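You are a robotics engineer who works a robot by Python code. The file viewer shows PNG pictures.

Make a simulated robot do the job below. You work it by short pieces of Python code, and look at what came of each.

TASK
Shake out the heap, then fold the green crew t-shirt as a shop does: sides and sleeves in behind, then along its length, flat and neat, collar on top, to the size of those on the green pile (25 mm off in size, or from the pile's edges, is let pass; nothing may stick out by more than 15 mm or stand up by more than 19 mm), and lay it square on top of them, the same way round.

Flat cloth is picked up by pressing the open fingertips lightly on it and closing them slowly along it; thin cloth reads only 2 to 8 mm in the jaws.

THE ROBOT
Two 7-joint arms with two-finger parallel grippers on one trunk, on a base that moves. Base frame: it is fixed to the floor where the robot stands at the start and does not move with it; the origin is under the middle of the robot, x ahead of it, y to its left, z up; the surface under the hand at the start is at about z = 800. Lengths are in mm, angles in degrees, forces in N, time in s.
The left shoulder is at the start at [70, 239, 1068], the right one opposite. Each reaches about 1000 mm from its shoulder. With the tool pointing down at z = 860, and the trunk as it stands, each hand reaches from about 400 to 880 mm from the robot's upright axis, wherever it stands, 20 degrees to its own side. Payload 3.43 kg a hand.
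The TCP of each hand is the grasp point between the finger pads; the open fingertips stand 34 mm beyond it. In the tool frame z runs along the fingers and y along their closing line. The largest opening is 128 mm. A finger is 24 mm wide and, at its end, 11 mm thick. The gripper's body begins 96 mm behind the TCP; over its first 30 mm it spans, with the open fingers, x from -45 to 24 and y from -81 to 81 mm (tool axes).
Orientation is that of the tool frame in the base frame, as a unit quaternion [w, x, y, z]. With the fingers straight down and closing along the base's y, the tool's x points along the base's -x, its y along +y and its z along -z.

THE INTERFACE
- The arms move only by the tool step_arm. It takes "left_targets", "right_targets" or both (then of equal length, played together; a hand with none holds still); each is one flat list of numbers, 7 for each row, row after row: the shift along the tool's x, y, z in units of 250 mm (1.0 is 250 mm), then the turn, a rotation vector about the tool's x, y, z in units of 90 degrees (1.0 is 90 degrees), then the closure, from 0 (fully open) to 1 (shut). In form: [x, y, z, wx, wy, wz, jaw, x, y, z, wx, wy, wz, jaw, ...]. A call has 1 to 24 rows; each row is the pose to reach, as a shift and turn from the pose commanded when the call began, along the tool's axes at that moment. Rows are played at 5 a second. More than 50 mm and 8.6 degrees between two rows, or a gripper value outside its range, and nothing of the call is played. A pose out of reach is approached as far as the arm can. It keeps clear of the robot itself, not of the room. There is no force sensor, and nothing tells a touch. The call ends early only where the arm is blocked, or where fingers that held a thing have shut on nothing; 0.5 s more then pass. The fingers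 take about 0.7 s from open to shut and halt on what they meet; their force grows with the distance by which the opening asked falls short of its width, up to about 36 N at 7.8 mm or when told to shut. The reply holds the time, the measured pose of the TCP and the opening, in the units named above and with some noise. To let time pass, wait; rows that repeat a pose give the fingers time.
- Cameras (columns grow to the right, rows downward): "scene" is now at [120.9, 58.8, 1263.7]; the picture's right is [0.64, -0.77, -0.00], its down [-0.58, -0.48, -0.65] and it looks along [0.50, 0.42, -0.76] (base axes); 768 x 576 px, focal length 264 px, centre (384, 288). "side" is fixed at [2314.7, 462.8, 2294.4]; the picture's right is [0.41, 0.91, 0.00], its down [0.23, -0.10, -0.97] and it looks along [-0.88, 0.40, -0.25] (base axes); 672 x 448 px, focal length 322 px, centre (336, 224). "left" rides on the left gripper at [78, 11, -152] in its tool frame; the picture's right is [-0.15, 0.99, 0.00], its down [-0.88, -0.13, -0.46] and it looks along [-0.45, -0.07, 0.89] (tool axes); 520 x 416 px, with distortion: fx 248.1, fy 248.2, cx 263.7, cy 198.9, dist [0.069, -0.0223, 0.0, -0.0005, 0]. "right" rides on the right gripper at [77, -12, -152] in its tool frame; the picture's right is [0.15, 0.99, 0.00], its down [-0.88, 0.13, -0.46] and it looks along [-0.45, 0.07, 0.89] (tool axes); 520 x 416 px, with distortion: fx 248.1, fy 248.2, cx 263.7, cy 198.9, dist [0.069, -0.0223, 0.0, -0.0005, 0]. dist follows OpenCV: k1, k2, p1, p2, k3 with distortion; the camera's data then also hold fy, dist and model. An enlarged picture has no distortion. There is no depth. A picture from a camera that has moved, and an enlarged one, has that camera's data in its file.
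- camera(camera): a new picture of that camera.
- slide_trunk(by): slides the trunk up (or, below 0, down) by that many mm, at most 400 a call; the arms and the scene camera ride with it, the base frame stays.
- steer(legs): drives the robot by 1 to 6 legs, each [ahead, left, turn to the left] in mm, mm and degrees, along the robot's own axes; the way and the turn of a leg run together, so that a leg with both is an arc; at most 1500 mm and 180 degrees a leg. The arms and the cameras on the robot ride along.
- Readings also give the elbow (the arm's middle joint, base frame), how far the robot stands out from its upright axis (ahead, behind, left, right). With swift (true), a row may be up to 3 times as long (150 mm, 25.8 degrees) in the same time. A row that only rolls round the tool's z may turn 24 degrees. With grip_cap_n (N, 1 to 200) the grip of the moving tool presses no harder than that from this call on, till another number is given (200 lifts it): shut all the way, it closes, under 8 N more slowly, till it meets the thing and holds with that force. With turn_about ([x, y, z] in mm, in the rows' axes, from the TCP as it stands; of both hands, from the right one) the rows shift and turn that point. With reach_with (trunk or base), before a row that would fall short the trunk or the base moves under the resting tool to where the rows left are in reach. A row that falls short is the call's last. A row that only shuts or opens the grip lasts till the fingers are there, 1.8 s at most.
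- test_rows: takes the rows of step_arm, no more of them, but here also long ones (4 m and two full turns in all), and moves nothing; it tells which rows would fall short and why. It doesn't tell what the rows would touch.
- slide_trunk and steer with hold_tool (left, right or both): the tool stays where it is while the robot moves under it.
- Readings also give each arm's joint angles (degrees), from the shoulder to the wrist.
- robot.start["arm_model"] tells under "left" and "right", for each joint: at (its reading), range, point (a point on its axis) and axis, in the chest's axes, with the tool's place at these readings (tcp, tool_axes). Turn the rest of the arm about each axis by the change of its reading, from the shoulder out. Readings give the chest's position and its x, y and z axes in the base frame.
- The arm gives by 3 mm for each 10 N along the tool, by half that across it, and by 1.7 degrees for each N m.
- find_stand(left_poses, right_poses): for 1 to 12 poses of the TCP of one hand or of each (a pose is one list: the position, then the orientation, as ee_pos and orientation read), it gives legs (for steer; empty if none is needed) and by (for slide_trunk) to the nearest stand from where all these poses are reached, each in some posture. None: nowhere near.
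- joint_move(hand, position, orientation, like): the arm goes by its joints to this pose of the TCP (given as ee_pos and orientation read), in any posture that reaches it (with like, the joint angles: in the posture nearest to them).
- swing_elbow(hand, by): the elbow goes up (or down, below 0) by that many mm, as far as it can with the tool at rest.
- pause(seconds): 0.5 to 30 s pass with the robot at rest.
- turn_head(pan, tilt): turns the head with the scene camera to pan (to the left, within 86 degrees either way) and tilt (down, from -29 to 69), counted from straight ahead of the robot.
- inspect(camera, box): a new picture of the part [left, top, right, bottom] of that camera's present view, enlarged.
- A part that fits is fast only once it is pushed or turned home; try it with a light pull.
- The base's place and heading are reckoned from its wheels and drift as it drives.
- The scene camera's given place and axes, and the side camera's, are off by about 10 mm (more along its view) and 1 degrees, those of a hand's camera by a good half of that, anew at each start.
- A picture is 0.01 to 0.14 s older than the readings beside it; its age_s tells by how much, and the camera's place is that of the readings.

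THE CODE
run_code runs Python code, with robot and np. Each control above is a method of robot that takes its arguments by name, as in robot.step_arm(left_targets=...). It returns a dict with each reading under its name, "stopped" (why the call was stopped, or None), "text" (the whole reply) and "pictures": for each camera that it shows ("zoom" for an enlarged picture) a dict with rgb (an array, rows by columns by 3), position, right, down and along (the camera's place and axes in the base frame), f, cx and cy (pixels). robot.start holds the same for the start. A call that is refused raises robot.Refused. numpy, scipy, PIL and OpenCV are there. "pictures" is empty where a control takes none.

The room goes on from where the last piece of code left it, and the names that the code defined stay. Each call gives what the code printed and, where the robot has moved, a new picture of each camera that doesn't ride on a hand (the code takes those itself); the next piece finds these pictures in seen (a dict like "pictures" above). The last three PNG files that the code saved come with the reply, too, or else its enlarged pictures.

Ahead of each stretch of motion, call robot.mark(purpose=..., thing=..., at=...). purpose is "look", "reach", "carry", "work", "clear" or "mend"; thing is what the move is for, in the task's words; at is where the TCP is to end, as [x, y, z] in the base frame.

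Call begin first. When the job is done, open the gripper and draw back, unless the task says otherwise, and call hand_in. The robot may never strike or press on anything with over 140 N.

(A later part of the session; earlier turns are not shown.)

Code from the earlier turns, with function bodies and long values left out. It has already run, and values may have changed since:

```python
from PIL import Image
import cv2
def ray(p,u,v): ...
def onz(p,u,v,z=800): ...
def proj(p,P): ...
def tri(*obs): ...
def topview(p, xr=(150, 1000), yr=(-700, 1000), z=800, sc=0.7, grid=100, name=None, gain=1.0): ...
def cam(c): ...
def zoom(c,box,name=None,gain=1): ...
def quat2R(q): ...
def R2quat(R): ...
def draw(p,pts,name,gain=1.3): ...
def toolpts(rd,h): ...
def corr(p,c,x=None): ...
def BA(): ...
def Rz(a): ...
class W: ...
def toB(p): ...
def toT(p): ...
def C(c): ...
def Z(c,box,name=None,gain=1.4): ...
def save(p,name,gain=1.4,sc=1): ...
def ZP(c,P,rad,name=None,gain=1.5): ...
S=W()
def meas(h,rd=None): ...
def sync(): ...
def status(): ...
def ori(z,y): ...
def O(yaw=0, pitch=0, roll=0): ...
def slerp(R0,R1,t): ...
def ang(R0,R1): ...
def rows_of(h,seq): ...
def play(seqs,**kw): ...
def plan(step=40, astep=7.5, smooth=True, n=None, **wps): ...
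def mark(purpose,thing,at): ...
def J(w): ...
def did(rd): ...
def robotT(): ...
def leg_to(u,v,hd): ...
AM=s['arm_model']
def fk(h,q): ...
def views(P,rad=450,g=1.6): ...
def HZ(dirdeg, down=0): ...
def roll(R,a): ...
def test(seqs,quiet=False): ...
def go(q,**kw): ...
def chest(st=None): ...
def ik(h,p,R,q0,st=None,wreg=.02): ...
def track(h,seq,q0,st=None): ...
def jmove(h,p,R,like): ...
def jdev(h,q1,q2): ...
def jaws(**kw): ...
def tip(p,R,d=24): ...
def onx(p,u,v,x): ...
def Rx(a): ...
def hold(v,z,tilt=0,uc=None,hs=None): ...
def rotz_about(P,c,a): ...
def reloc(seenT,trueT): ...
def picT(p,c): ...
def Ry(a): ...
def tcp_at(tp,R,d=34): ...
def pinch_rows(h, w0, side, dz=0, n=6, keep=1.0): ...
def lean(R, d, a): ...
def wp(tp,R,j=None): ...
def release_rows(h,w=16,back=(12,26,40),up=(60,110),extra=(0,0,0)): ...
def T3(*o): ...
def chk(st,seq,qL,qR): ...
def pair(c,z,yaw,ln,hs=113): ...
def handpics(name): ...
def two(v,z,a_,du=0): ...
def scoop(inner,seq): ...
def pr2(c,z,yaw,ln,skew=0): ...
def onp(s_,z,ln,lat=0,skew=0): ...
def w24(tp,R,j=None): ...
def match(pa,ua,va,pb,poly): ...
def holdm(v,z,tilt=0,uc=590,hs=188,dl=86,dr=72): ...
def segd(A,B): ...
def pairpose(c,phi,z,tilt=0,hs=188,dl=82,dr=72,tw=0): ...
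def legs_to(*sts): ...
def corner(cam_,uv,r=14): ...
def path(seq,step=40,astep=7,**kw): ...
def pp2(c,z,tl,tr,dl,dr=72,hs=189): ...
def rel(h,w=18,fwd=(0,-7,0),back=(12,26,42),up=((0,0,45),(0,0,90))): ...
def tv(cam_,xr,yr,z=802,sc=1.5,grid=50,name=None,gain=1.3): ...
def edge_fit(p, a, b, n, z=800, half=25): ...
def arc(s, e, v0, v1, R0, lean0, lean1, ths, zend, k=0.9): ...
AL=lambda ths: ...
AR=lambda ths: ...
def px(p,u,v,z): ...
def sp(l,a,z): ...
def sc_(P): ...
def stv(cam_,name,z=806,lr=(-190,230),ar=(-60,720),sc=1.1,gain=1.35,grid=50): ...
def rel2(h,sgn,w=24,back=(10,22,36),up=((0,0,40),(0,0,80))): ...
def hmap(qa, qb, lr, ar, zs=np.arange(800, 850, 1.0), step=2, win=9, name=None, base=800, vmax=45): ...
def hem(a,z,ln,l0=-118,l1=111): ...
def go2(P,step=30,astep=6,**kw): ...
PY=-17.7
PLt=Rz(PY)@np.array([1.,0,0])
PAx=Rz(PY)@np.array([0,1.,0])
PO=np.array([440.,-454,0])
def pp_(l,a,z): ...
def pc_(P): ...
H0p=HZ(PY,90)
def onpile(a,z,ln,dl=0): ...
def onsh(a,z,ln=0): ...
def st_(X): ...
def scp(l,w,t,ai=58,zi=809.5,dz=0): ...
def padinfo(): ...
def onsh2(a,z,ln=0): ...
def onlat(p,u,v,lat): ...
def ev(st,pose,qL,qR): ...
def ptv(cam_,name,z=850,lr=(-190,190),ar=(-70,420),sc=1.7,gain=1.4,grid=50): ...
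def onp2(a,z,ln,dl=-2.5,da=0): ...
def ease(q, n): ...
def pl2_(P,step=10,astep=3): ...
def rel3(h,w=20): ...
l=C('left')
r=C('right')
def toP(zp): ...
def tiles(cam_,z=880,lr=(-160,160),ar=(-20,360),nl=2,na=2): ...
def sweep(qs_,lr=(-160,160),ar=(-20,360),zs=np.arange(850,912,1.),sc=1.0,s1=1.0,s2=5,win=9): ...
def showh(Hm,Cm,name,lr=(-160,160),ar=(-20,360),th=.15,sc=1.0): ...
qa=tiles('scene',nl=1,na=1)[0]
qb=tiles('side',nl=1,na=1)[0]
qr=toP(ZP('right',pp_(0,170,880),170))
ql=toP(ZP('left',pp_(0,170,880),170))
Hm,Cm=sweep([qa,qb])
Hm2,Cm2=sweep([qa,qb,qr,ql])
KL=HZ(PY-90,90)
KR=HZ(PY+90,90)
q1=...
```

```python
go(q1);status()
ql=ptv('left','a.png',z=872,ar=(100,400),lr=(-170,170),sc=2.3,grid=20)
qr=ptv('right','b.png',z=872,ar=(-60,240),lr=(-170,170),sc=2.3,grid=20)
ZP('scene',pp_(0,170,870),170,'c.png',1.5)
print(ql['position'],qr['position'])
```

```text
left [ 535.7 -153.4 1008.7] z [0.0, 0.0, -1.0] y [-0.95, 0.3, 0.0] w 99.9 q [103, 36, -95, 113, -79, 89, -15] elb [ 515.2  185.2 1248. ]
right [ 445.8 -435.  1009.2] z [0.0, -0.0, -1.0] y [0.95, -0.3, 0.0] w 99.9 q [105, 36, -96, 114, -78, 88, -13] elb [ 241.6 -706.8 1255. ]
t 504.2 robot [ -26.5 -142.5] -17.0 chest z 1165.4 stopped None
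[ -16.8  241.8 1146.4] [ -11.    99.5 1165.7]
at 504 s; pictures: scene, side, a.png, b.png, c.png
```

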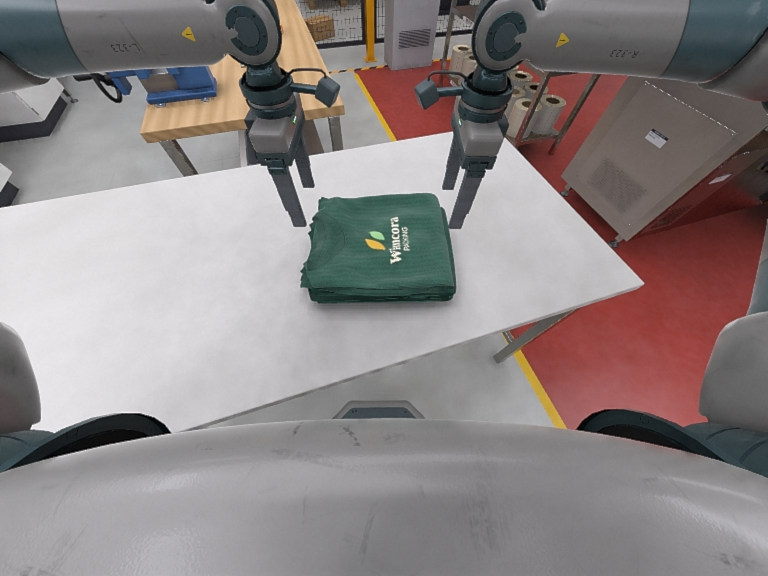

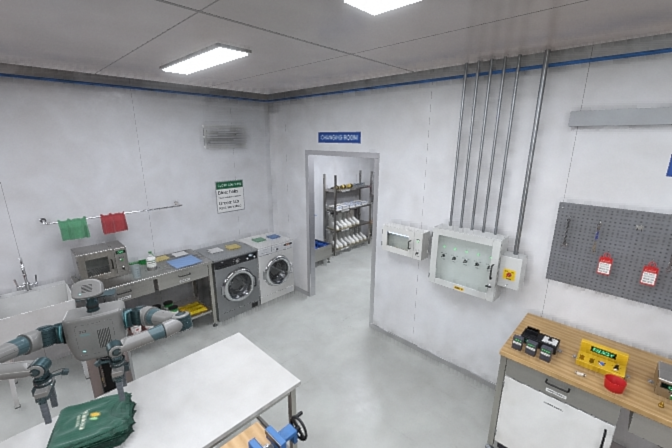

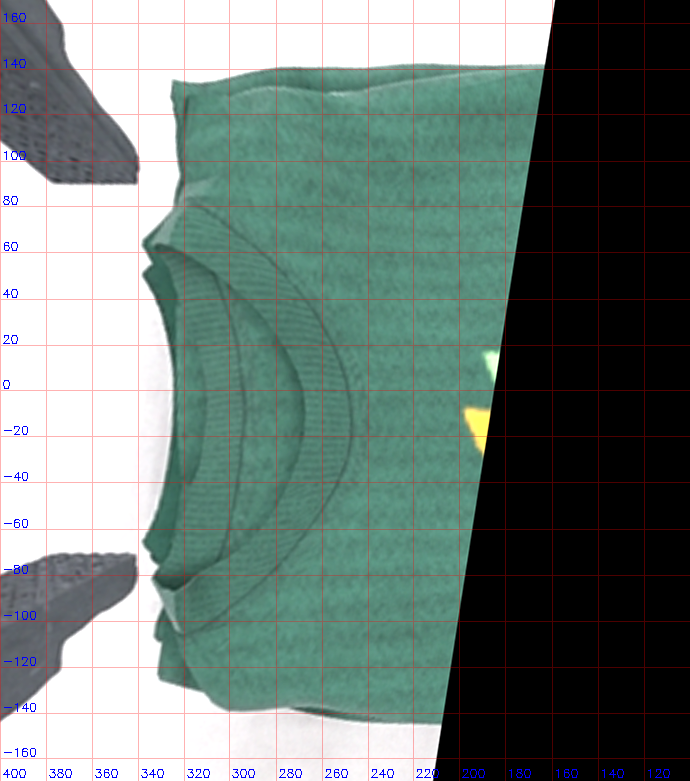

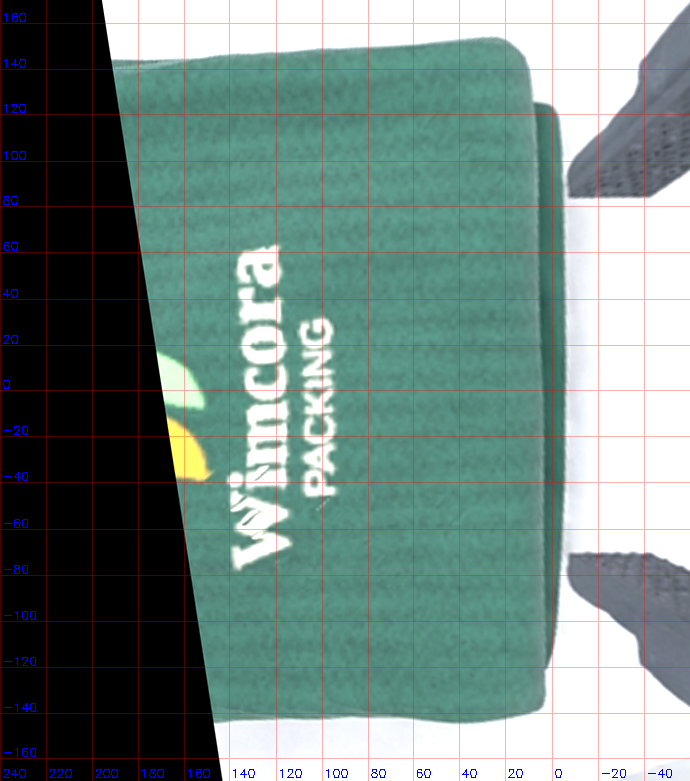

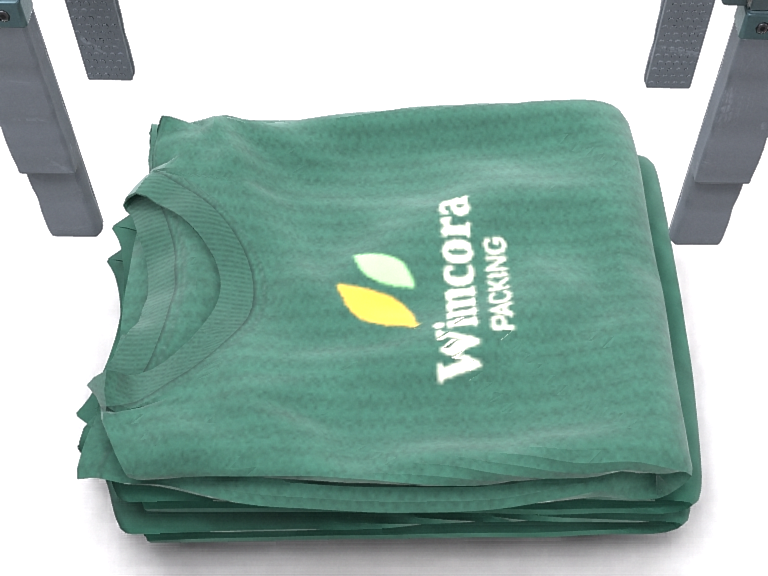

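```python
l1=ZP('left',pp_(-105,310,880),48,None);s1=ZP('scene',pp_(-105,310,880),48,None)
l2=ZP('left',pp_(105,310,880),48,None);d2=ZP('side',pp_(105,310,880),48,None)
def side2(a,b,name,g=1.7):
    h=max(a['rgb'].shape[0],b['rgb'].shape[0]);f=lambda p:np.pad(p['rgb'],((0,h-p['rgb'].shape[0]),(0,0),(0,0)))
    Image.fromarray(np.clip(np.hstack([f(a),f(b)])*g,0,255).astype(np.uint8)).save(name);print(name,'offset',a['rgb'].shape[1])
side2(l1,s1,'a.png');side2(l2,d2,'b.png')
qa=tiles('scene',nl=1,na=1)[0];qb=tiles('side',nl=1,na=1)[0]
qr=toP(ZP('right',pp_(0,70,880),190));ql=toP(ZP('left',pp_(0,280,880),190))
Hm2,Cm2=sweep([qa,qb,qr,ql],win=7);showh(Hm2,Cm2,'c.png',th=.25)
```

```text
a.png offset 520
b.png offset 520
at 504 s; pictures: a.png, b.png, c.png
```

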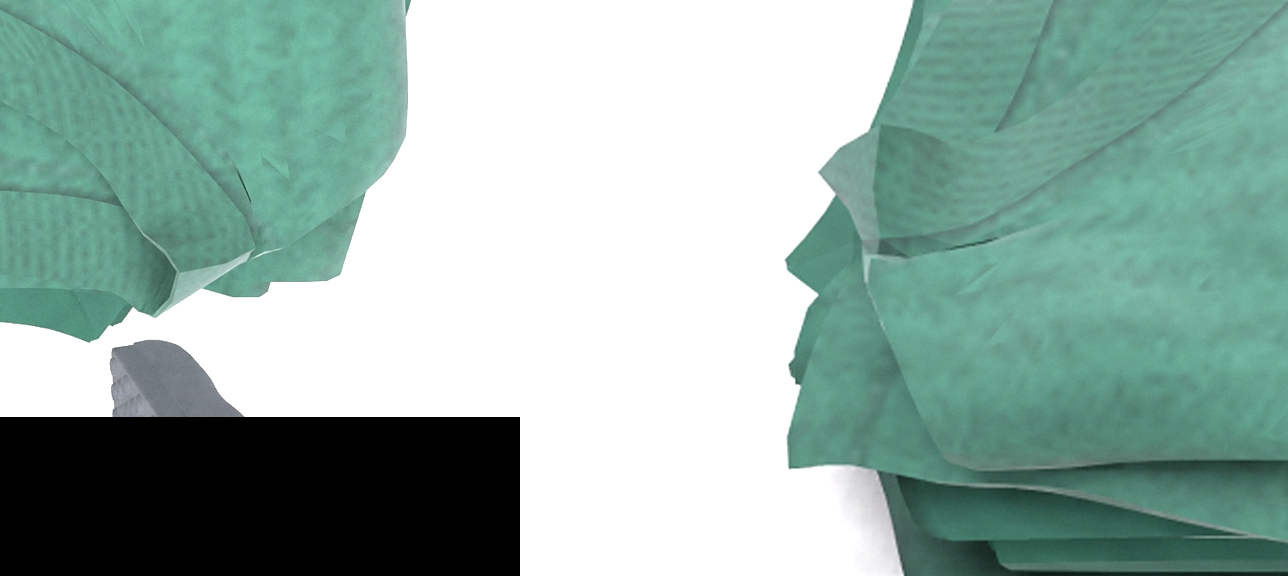

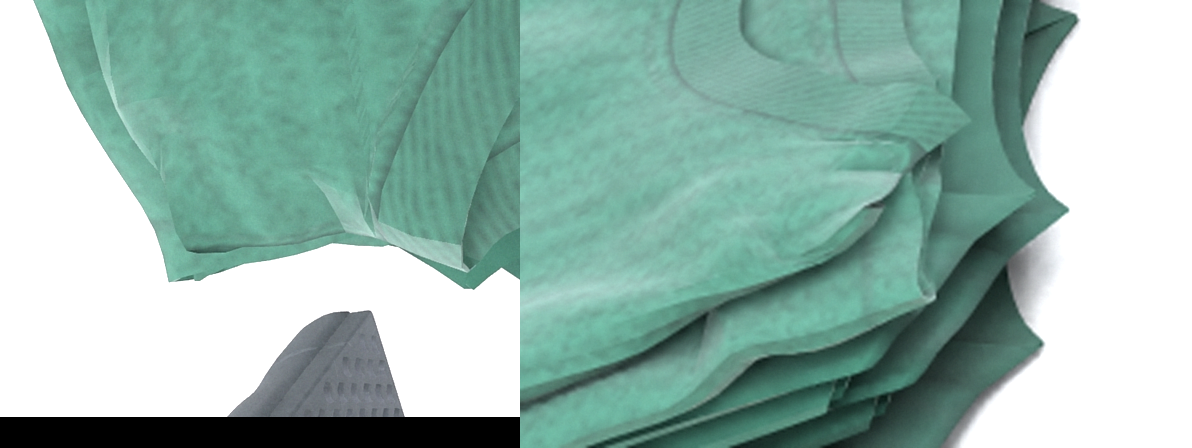

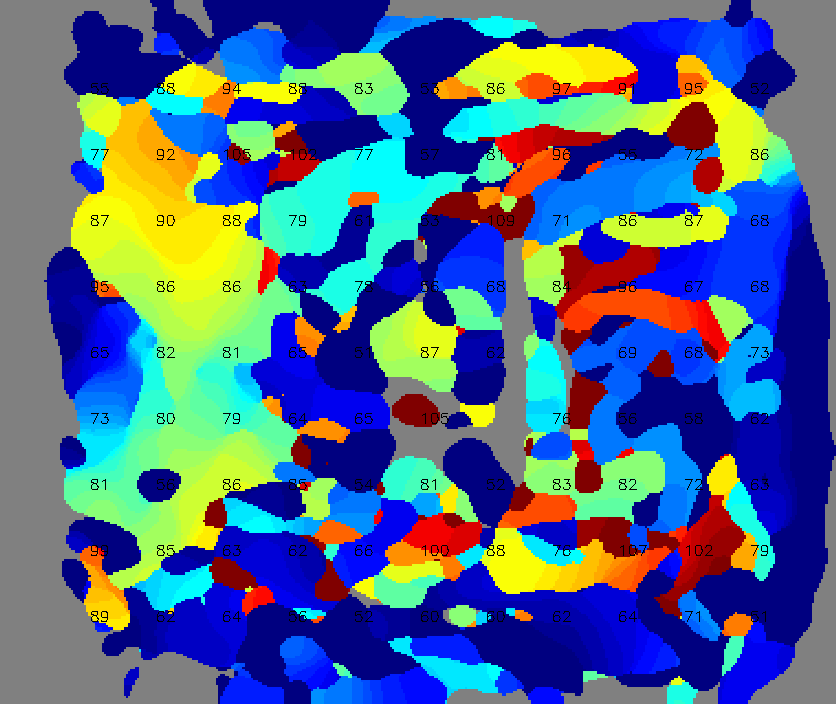

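```python
def pt_(X): return pc_(X)+(round(float(X[2]),1),)
O=520
for nm,a_,b_ in [('near collar tip',(l1,156,316),(s1,820-O,172)),('near collar top',(l1,178,272),(s1,880-O,126)),('near neck base',(l1,252,252),(s1,870-O,252)),
   ('near hem corner',(l1,341,276),(s1,790-O,467)),('near hem bit',(l1,265,295),(s1,792-O,372)),('near shoulder corner',(l1,385,172),(s1,950-O,463)),
   ('pile tip near',(l1,92,342),(s1,786-O,262)),
   ('far collar tip',(l2,468,268),(d2,970-O,120)),('far neck base',(l2,378,235),(d2,918-O,150)),('far shoulder corner',(l2,187,248),(d2,882-O,206)),('far hem corner',(l2,170,281),(d2,928-O,300))]:
    X,e=tri(a_,b_);print(nm,pt_(X),e)
m=match(l1,320,222,s1,[(868-O,280),(905-O,380),(945-O,455)]);print('near shoulder edge',m,pt_(m[1]))
m=match(l2,280,238,d2,[(882-O,206),(900-O,178),(915-O,152)]);print('far shoulder edge',m,pt_(m[1]))
m=match(l2,280,255,d2,[(928-O,300),(922-O,240),(940-O,175),(940-O,150)]);print('far hem edge',m,pt_(m[1]))
```

```text
near collar tip (-79.7, 330.3, 880.5) [0.8, 0.8]
near collar top (-81.1, 316.0, 895.8) [0.7, 0.7]
near neck base (-100.2, 317.0, 886.3) [0.6, 0.6]
near hem corner (-128.9, 332.0, 864.2) [1.4, 1.4]
near hem bit (-110.4, 334.2, 864.6) [1.0, 1.0]
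near shoulder corner (-133.6, 304.1, 874.1) [3.1, 3.1]
pile tip near (-71.5, 348.0, 840.8) [1.1, 1.1]
far collar tip (63.7, 333.8, 871.4) [0.7, 0.7]
far neck base (79.5, 320.8, 879.6) [1.4, 1.4]
far shoulder corner (116.3, 314.4, 893.8) [2.7, 2.7]
far hem corner (135.9, 326.4, 870.8) [1.0, 1.0]
near shoulder edge (0.0, array([ 427., -122.,  890.]), (357, 305)) (-113.3, 312.3, 890.0)
far shoulder edge (0.0, array([ 632., -184.,  884.]), (366, 199)) (100.8, 315.6, 884.0)
far hem edge (0.2, array([ 642., -179.,  868.]), (403, 246)) (108.8, 323.4, 868.0)
at 504 s; pictures: none, as the robot has not moved
```

```python
import inspect as _i
status()
```

```text
left [ 535.7 -153.4 1008.7] z [0.0, 0.0, -1.0] y [-0.95, 0.3, 0.0] w 99.9 q [103, 36, -95, 113, -79, 89, -15] elb [ 515.2  185.2 1248. ]
right [ 445.8 -435.  1009.2] z [0.0, -0.0, -1.0] y [0.95, -0.3, 0.0] w 99.9 q [105, 36, -96, 114, -78, 88, -13] elb [ 241.6 -706.8 1255. ]
t 504.2 robot [ -26.5 -142.5] -17.0 chest z 1165.4 stopped None
at 504 s; pictures: none, as the robot has not moved
```

```python
C('scene','a.png') if 'name' in _i.signature(C).parameters else None
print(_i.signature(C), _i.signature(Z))
ZP('scene',pp_(0,170,870),260,'a.png')
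l=C('left');r_=C('right')
Image.fromarray(np.clip(np.hstack([l['rgb'],r_['rgb']])*1.3,0,255).astype(np.uint8)).save('b.png')
ZP('side',pp_(0,170,870),300,'c.png')
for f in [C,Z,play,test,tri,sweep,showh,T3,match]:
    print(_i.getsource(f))
```

```text
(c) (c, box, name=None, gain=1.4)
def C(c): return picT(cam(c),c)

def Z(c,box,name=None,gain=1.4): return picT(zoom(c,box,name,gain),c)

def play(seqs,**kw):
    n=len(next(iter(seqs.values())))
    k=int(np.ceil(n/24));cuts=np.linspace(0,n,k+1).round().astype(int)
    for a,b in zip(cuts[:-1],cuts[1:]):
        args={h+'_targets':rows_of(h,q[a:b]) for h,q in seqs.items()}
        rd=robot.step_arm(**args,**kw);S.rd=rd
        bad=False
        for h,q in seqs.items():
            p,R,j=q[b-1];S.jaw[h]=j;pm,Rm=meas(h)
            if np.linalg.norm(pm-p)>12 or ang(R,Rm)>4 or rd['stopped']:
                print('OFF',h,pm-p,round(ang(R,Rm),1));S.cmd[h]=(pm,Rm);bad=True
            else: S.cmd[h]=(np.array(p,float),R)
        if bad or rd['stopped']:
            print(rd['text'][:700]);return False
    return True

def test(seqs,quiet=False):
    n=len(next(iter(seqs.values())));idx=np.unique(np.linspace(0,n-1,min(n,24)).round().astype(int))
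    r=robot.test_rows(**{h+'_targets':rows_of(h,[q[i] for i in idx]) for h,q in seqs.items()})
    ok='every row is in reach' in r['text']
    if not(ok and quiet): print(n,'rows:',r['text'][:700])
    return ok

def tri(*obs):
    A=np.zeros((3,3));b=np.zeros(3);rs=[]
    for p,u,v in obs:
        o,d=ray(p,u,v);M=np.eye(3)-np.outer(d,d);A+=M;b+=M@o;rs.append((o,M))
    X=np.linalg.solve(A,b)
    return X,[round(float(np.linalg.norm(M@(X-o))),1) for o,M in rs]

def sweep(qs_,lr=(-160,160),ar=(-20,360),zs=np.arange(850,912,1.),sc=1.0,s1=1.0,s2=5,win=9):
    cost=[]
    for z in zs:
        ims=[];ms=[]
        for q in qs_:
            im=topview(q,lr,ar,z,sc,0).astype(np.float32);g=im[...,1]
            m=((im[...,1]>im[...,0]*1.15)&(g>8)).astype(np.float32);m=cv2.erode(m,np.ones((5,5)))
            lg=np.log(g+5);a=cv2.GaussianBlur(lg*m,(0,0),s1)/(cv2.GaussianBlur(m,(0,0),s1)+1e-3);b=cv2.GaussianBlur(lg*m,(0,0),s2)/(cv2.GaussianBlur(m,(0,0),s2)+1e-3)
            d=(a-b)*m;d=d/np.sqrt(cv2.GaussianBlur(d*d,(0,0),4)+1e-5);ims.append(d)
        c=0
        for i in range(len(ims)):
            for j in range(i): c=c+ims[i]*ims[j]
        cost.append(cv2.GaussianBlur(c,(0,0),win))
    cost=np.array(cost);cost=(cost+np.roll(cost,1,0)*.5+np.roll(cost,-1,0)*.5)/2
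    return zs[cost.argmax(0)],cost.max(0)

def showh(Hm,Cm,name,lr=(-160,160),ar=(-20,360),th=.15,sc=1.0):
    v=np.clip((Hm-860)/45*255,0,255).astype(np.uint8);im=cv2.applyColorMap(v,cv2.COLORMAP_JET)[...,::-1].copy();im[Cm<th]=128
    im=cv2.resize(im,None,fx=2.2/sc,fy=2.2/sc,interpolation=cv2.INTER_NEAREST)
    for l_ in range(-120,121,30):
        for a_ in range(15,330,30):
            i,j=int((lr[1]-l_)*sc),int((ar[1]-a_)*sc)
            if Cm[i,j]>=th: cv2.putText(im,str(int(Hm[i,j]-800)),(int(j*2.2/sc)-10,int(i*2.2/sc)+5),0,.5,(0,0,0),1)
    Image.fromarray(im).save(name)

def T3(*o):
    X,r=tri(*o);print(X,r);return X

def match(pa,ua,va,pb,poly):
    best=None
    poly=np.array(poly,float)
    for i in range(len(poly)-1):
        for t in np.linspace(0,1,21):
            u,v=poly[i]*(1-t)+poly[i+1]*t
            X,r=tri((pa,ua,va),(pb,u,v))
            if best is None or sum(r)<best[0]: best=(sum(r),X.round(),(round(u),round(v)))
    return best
at 504 s; pictures: a.png, b.png, c.png
```

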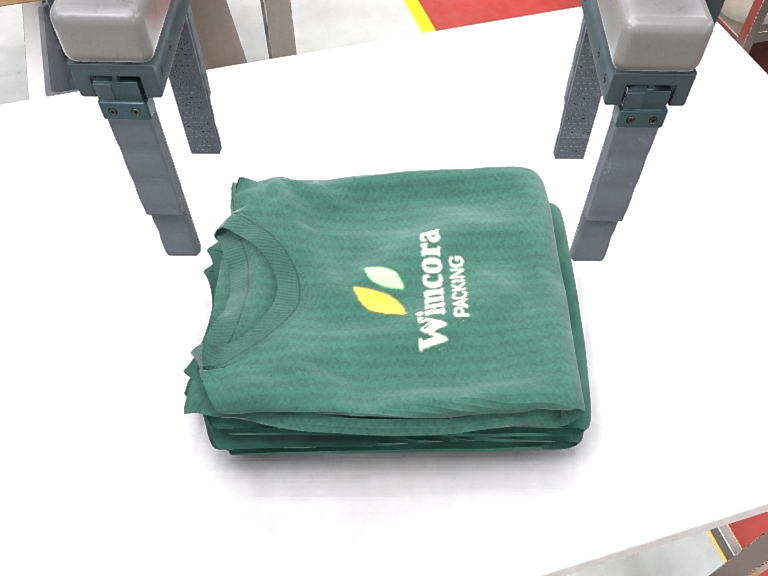

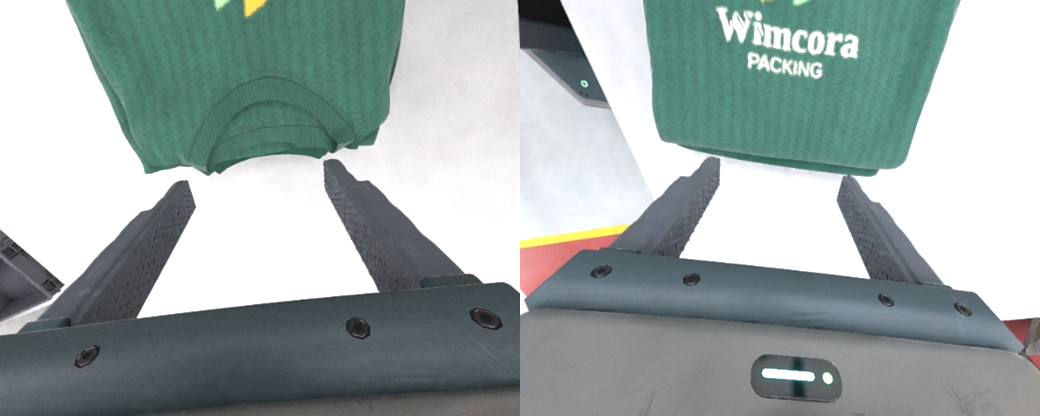

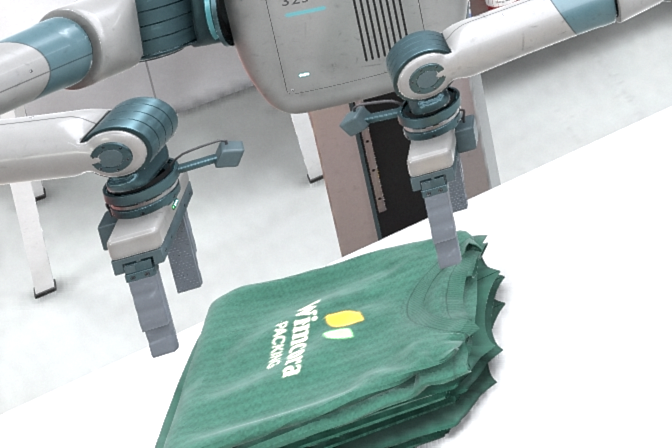

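```python
ZP('scene',pp_(-115,315,878),60,'a.png',1.8)
ZP('scene',pp_(105,315,878),70,'b.png',1.8)
ZP('side',pp_(20,315,870),120,'c.png',1.8)
```

```text
at 504 s; pictures: a.png, b.png, c.png
```

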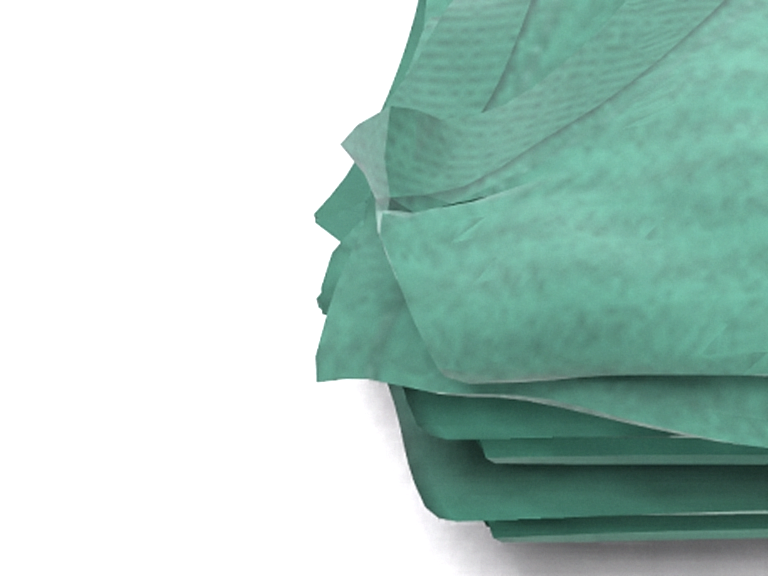

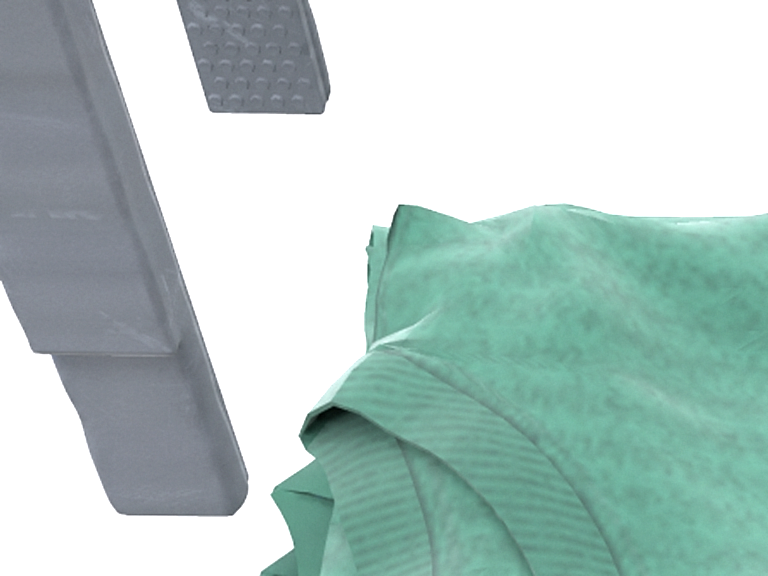

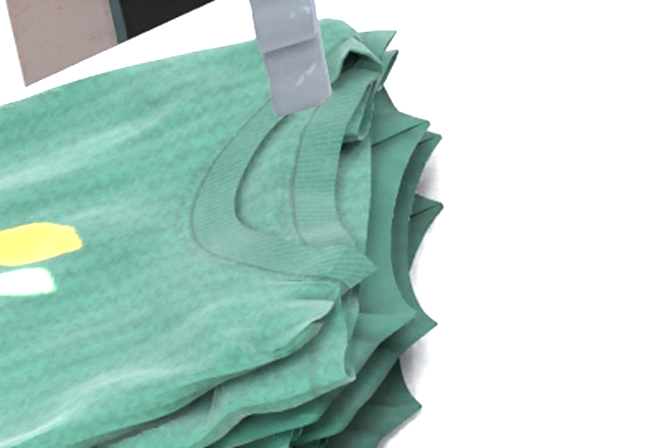

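```python
print(robotT(), pc_(robotT()[:2]))
def stand(dl,da,dh=0,cz=1166):
    x,y,a=robotT();P=np.array([x,y,0])+dl*PLt+da*PAx
    return (P[0],P[1],a+dh,cz)
qL0=np.array(S.rd['left_joint angles']);qR0=np.array(S.rd['right_joint angles'])
print(AM['left']['range'])
def shp(a,z,ln): 
    R=lean(H0p,PY-90,ln);return (pp_(100,a,z),R),(pp_(-117,a,z),R)
for dl,da,dh in [(0,0,0),(0,130,0),(0,200,0),(0,260,0),(0,320,0),(-20,260,-10)]:
  for cz in (1166,1250):
    st=stand(dl,da,dh,cz);qL,qR=qL0,qR0;row=[]
    try:
        for a,z,ln in [(330,975,0),(330,930,25),(330,900,40),(305,880,50),(350,900,50),(380,890,55)]:
            qL,qR,e,m,d=ev(st,shp(a,z,ln),qL,qR);row.append((round(e),round(m),round(d)))
    except Exception as ex: print(ex);break
    print(dl,da,dh,cz,row)
```

```text
(np.float64(-26.54675596561277), np.float64(-142.4987956516274), np.float64(-16.967256079870708)) (-539.2, 154.9)
[[-66.0, 170.0], [-23.0, 147.0], [-147.0, 147.0], [2.0, 144.0], [-164.0, 164.0], [-115.0, 115.0], [-172.0, 172.0]]
0 0 0 1166 [(0, 16, 182), (4, 2, 164), (58, 2, 190), (77, 2, 199), (110, 2, 220), (151, 2, 230)]
0 0 0 1250 [(0, 16, 187), (3, 2, 164), (59, 2, 187), (78, 2, 194), (111, 2, 216), (152, 2, 231)]
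0 130 0 1166 [(0, 27, 197), (0, 15, 189), (0, 6, 178), (0, 3, 173), (15, 2, 172), (56, 2, 188)]
0 130 0 1250 [(0, 25, 200), (0, 15, 189), (0, 6, 174), (0, 3, 166), (17, 2, 167), (58, 2, 182)]
0 200 0 1166 [(0, 19, 200), (0, 24, 197), (0, 13, 190), (0, 10, 185), (0, 6, 178), (7, 2, 170)]
0 200 0 1250 [(0, 18, 203), (0, 23, 197), (0, 13, 186), (0, 10, 178), (0, 5, 172), (9, 2, 162)]
0 260 0 1166 [(0, 14, 200), (0, 24, 201), (0, 20, 197), (0, 16, 193), (0, 11, 188), (0, 6, 178)]
0 260 0 1250 [(0, 13, 204), (0, 25, 201), (0, 20, 193), (0, 16, 186), (0, 11, 181), (0, 6, 169)]
0 320 0 1166 [(0, 11, 199), (0, 17, 204), (0, 22, 201), (0, 18, 197), (0, 18, 195), (0, 12, 187)]
0 320 0 1250 [(0, 9, 202), (0, 19, 203), (0, 21, 197), (0, 17, 190), (0, 17, 188), (0, 12, 178)]
-20 260 -10 1166 [(0, 25, 206), (0, 22, 205), (0, 11, 200), (0, 8, 197), (0, 4, 192), (20, 2, 194)]
-20 260 -10 1250 [(0, 24, 208), (0, 21, 205), (0, 11, 198), (0, 8, 192), (0, 3, 187), (22, 2, 189)]
at 504 s; pictures: none, as the robot has not moved
```

```python
print(toT([0,0,0]))
for dl,da,dh in [(-40,260,0),(-80,260,0),(-80,290,0),(-80,260,8),(-80,230,8),(-60,200,12)]:
  for cz in (1166,):
    st=stand(dl,da,dh,cz);qL,qR=qL0,qR0;row=[]
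    for a,z,ln in [(330,975,0),(330,930,25),(330,900,40),(305,880,50),(350,900,50),(385,890,50)]:
        qL,qR,e,m,d=ev(st,shp(a,z,ln),qL,qR);row.append((round(e),round(m),round(d)))
    print(dl,da,dh,np.round(st),row)
Image.fromarray(C('scene')['rgb']).save('a.png')
Z('side',[150,130,520,448],'b.png',1.1);
```

```text
[-8.5 -0.9  0. ]
-40 260 0 [  14.  117.  -17. 1166.] [(0, 20, 187), (0, 27, 190), (0, 21, 184), (0, 16, 179), (0, 12, 174), (0, 8, 168)]
-80 260 0 [ -24.  130.  -17. 1166.] [(0, 15, 166), (0, 26, 174), (0, 20, 168), (0, 15, 162), (0, 12, 157), (0, 8, 151)]
-80 290 0 [ -15.  158.  -17. 1166.] [(0, 10, 161), (0, 25, 175), (0, 20, 170), (0, 16, 164), (0, 15, 161), (0, 12, 155)]
-80 260 8 [ -24.  130.   -9. 1166.] [(8, 2, 144), (0, 19, 155), (0, 20, 149), (0, 16, 141), (0, 15, 138), (0, 14, 132)]
-80 230 8 [ -33.  101.   -9. 1166.] [(0, 5, 141), (0, 23, 154), (0, 20, 146), (0, 16, 139), (0, 14, 134), (0, 13, 127)]
-60 200 12 [ -23.   66.   -5. 1166.] [(0, 6, 150), (0, 23, 154), (0, 20, 144), (0, 16, 137), (0, 15, 131), (0, 13, 122)]
at 504 s; pictures: a.png, b.png
```

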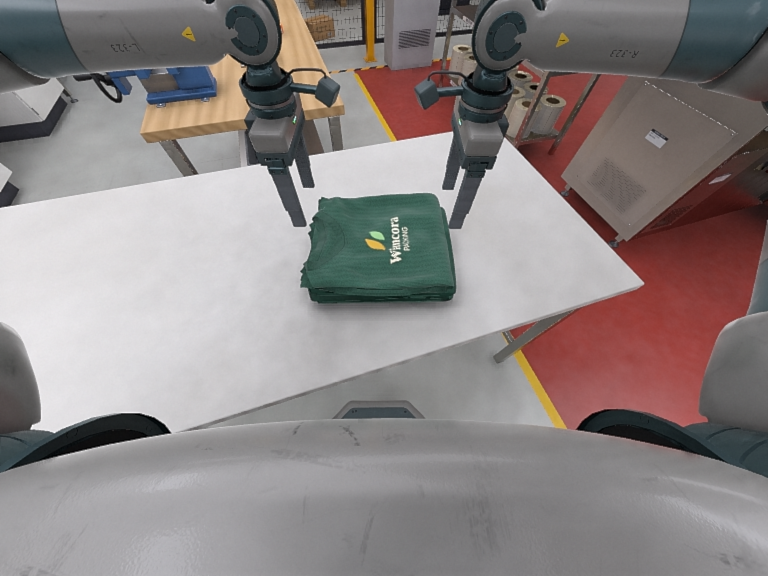

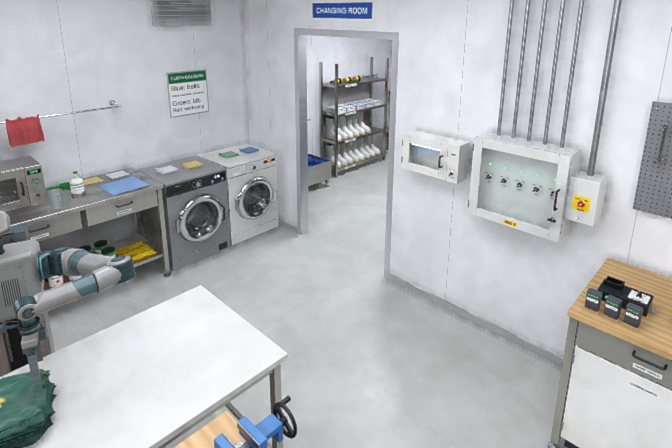

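```python
def sA(l,a,z,ln,w):
    R=lean(H0p,PY-90,ln);return wp(pp_(l,a,z)+R[:,1]*max(w,4)/2,R,J(w) if w>0 else 1.0)
mark('reach','green crew t-shirt, its shoulders',sA(-117,345,895,50,38)[0])
st=stand(-50,260)
did(robot.steer(legs=legs_to(st[:3])));status();print(pc_(robotT()[:2]))
q=plan(40,7.5,left=[sA(100,385,935,35,38),sA(100,350,898,50,38)],right=[sA(-117,375,940,35,38),sA(-117,347,895,50,38)])
print(len(q['left']),go(q));status()
l=C('left');r_=C('right')
Image.fromarray(np.clip(np.hstack([l['rgb'],r_['rgb']])*1.3,0,255).astype(np.uint8)).save('b.png')
ZP('scene',pp_(0,300,880),190,'a.png',1.6);
```

```text
left [ 567.4  111.2 1008.9] z [0.0, 0.0, -1.0] y [-0.95, 0.3, -0.0] w 99.9 q [104, 36, -95, 113, -79, 89, -15] elb [ 546.8  449.  1248. ]
right [ 478.1 -170.3 1009.2] z [0.0, -0.0, -1.0] y [0.95, -0.3, 0.0] w 99.9 q [105, 36, -96, 113, -78, 88, -13] elb [ 274.1 -443.4 1255. ]
t 506.5 robot [  4.8 126.1] -17.3 chest z 1165.4 stopped None
(-591.0, 420.3)
15 True
left [ 646.6 -136.3  933.7] z [-0.23, -0.73, -0.65] y [-0.19, -0.62, 0.76] w 38.0 q [81, 23, -87, 79, -63, 50, 41] elb [ 565.5  348.1 1105. ]
right [437.9 -74.6 931.7] z [-0.23, -0.73, -0.64] y [-0.2, -0.61, 0.77] w 38.0 q [109, -7, -124, 101, -68, 101, 97] elb [ 411.5 -162.1 1287. ]
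t 511.1 robot [  4.7 126.1] -17.3 chest z 1165.0 stopped None
at 511 s; pictures: scene, side, b.png, a.png
```

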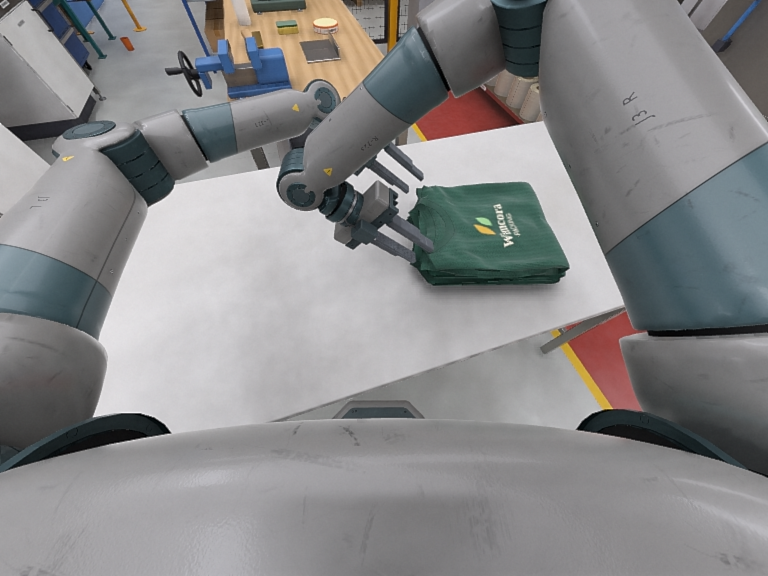

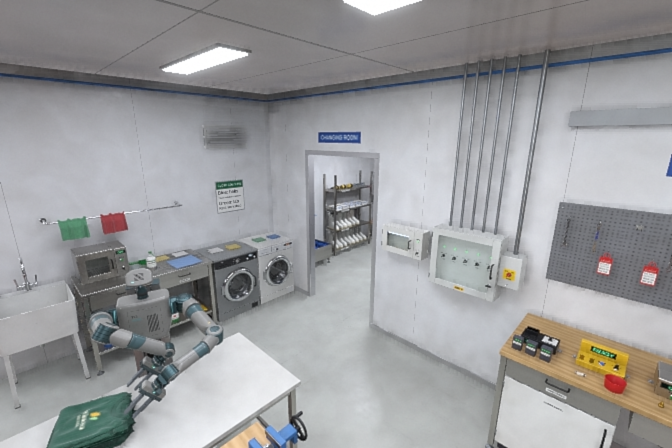

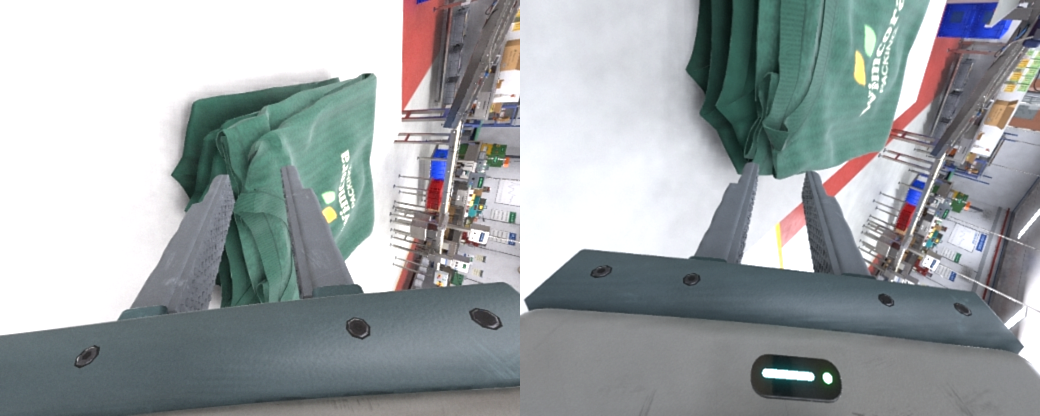

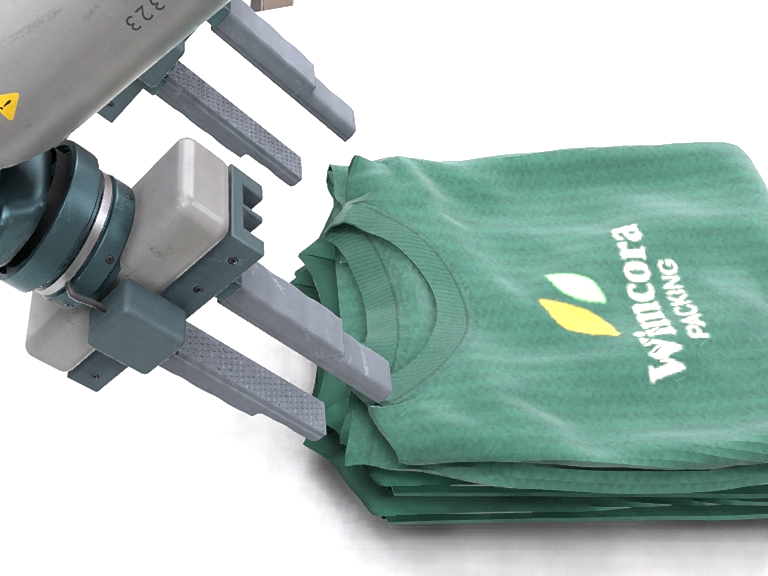

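```python
zl=Z('left',[180,100,330,220],'a.png',1.9);zr=Z('right',[185,90,335,210],'b.png',1.9)
s1=ZP('scene',pp_(-112,318,878),55);s2=ZP('scene',pp_(105,318,878),65)
def g8(im,g=1.9): return np.clip(im.astype(float)*g,0,255).astype(np.uint8)
Image.fromarray(np.hstack([g8(s1['rgb']),g8(s2['rgb'])])).save('c.png')
for nm,P in dict(ne=(-113,312,890),nc=(-134,304,874),nh=(-129,332,864),nh2=(-110,334,865)).items(): print(nm,np.round(proj(zr,pp_(*P))),np.round(proj(s1,pp_(*P))))
for nm,P in dict(fe=(101,316,884),fc=(116,314,890),fh=(109,323,868),fh2=(136,326,871)).items(): print(nm,np.round(proj(zl,pp_(*P))),np.round(proj(s2,pp_(*P))))
print(zl['rgb'].shape,s1['rgb'].shape)
```

```text
ne [258. 252.] [431. 259.]
nc [224. 298.] [469. 399.]
nh [131. 290.] [313. 405.]
nh2 [133. 225.] [297. 323.]
fe [245. 238.] [403. 284.]
fc [258. 180.] [411. 218.]
fh [176. 211.] [361. 317.]
fh2 [152. 109.] [343. 228.]
(417, 520, 3) (576, 768, 3)
at 511 s; pictures: a.png, b.png, c.png
```

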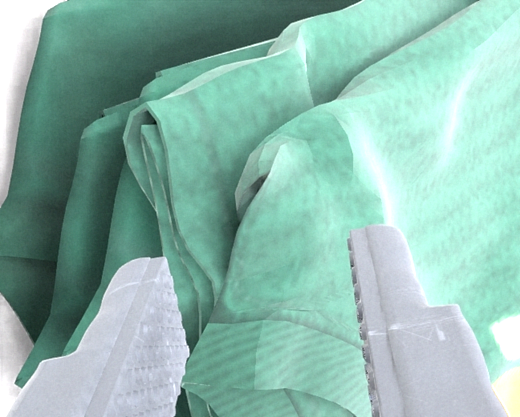

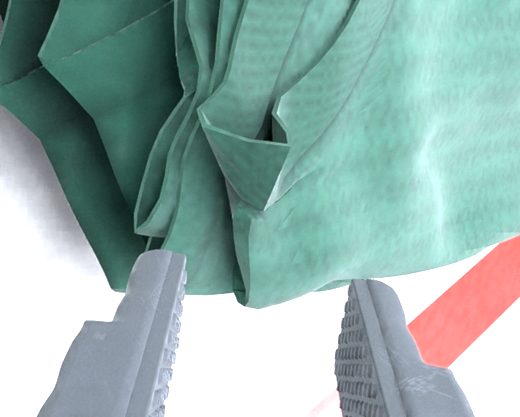

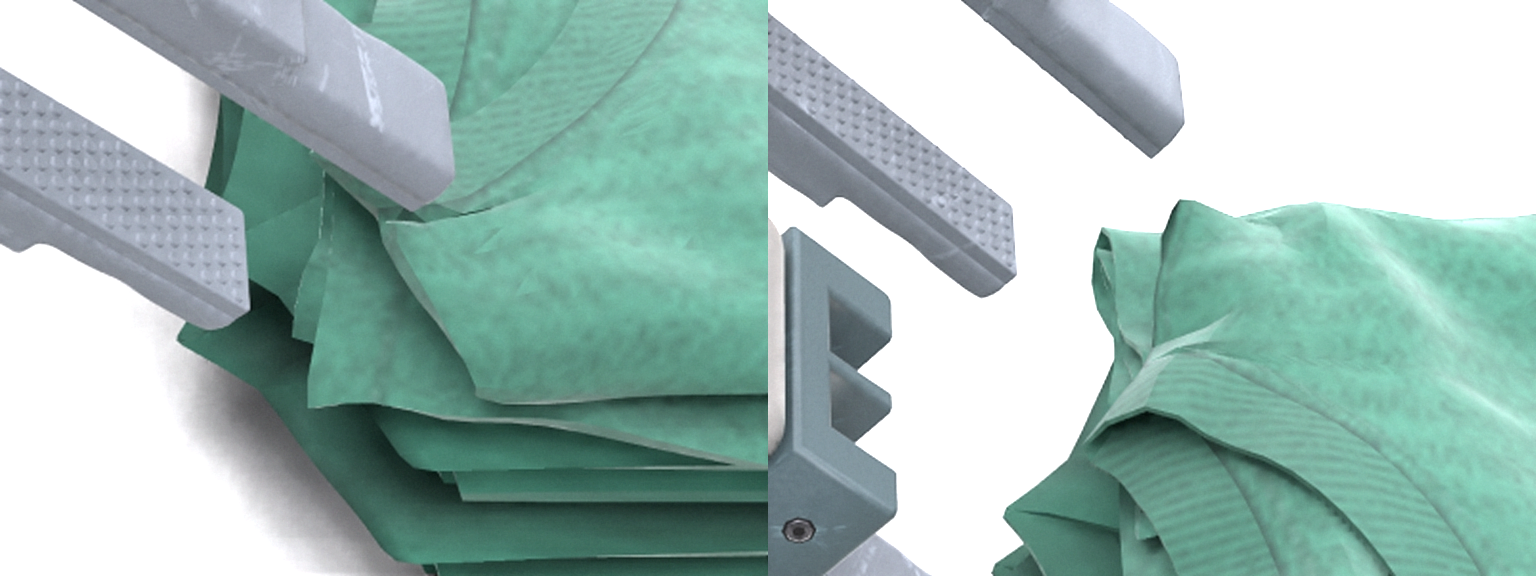

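```python
def tt(*o):
    X,r=tri(*o);return pt_(X),r
print('near corner',tt((zr,250,306),(s1,480,398)))
print('near neck',tt((zr,250,212),(s1,386,226)))
print('near neck low',tt((zr,232,208),(s1,380,222)))
print('near hem low corner',tt((zr,135,233),(s1,293,337)))
m=match(zr,178,200,s1,[(326,170),(320,260),(309,407)]);print('near hem top',pt_(m[1]),m[0],m[2])
m=match(zr,167,240,s1,[(326,170),(320,260),(309,407)]);print('near hem top',pt_(m[1]),m[0],m[2])
print('far hem corner',tt((zl,135,108),(s2,334,229)))
print('far corner',tt((zl,272,138),(s2,416,202)))
for u,v in[(248,190),(238,230),(222,290)]:
    m=match(zl,u,v,s2,[(416,202),(398,230),(390,290),(388,345),(370,375)]);print('far edge',pt_(m[1]),m[0],m[2])
for u,v in[(160,140),(172,200),(190,250),(212,300)]:
    m=match(zl,u,v,s2,[(343,232),(345,290),(350,330),(375,360)]);print('far hem top',pt_(m[1]),m[0],m[2])
# check of the cameras on the fingertips
for h,s in(('right',s1),('left',s2)):
    p,R=meas(h);A=tip(p,R,34)-R[:,1]*19
    print(h,pt_(A),np.round(proj(s,A+R[:,0]*12)),np.round(proj(s,A-R[:,0]*12)),np.round(proj(zr if h=='right' else zl,A+R[:,0]*12)))
```

```text
near corner ((-135.9, 301.5, 879.8), [2.2, 2.2])
near neck ((-102.3, 318.2, 888.5), [1.9, 1.9])
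near neck low ((-101.0, 320.1, 885.9), [0.1, 0.1])
near hem low corner ((-112.6, 334.2, 864.9), [1.0, 1.0])
near hem top (-100.1, 330.2, 877.0) 0.2 (321, 246)
near hem top (-111.2, 331.9, 875.0) 0.2 (317, 297)
far hem corner ((137.2, 328.4, 869.2), [0.8, 0.8])
far corner ((124.0, 310.4, 890.2), [2.6, 2.6])
far edge (114.1, 316.7, 889.0) 0.0 (400, 227)
far edge (104.0, 318.7, 885.0) 0.2 (392, 272)
far edge (86.7, 320.5, 876.0) 0.0 (384, 352)
far hem top (128.8, 326.6, 872.0) 0.2 (343, 244)
far hem top (113.9, 327.1, 872.0) 0.0 (345, 287)
far hem top (101.3, 327.3, 876.0) 0.0 (348, 312)
far hem top (88.3, 328.4, 881.0) 0.2 (350, 330)
right (-117.2, 346.9, 895.3) [249. 206.] [256. 309.] [183. 253.]
left (100.2, 351.8, 897.2) [248. 199.] [253. 271.] [168. 256.]
at 511 s; pictures: none, as the robot has not moved
```

```python
mark('reach','green crew t-shirt, its shoulders',sA(-118,301,872,50,38)[0])
q=plan(9,4,left=[sA(110,328,886,50,38),sA(110,323,877,50,38),sA(110,306,876,50,38)],right=[sA(-118,325,884,50,38),sA(-118,319,872,50,38),sA(-118,300,872,50,38)])
print(len(q['left']),go(q));status()
zl=Z('left',[180,110,330,230],'a.png',1.9);zr=Z('right',[185,110,335,230],'b.png',1.9)
s1=ZP('scene',pp_(-112,310,878),55);s2=ZP('scene',pp_(105,310,878),65)
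Image.fromarray(np.hstack([g8(s1['rgb']),g8(s2['rgb'])])).save('c.png')
```

```text
7 True
left [ 642.6 -181.4  911.8] z [-0.23, -0.73, -0.65] y [-0.19, -0.62, 0.76] w 38.0 q [80, 17, -87, 72, -64, 48, 40] elb [ 562.2  302.3 1092. ]
right [ 422.8 -119.2  908.2] z [-0.23, -0.73, -0.64] y [-0.2, -0.61, 0.77] w 38.0 q [108, -3, -128, 107, -72, 98, 98] elb [ 409.2 -198.4 1279. ]
t 513.2 robot [  4.7 126.1] -17.3 chest z 1165.0 stopped None
at 513 s; pictures: scene, side, a.png, b.png, c.png
```

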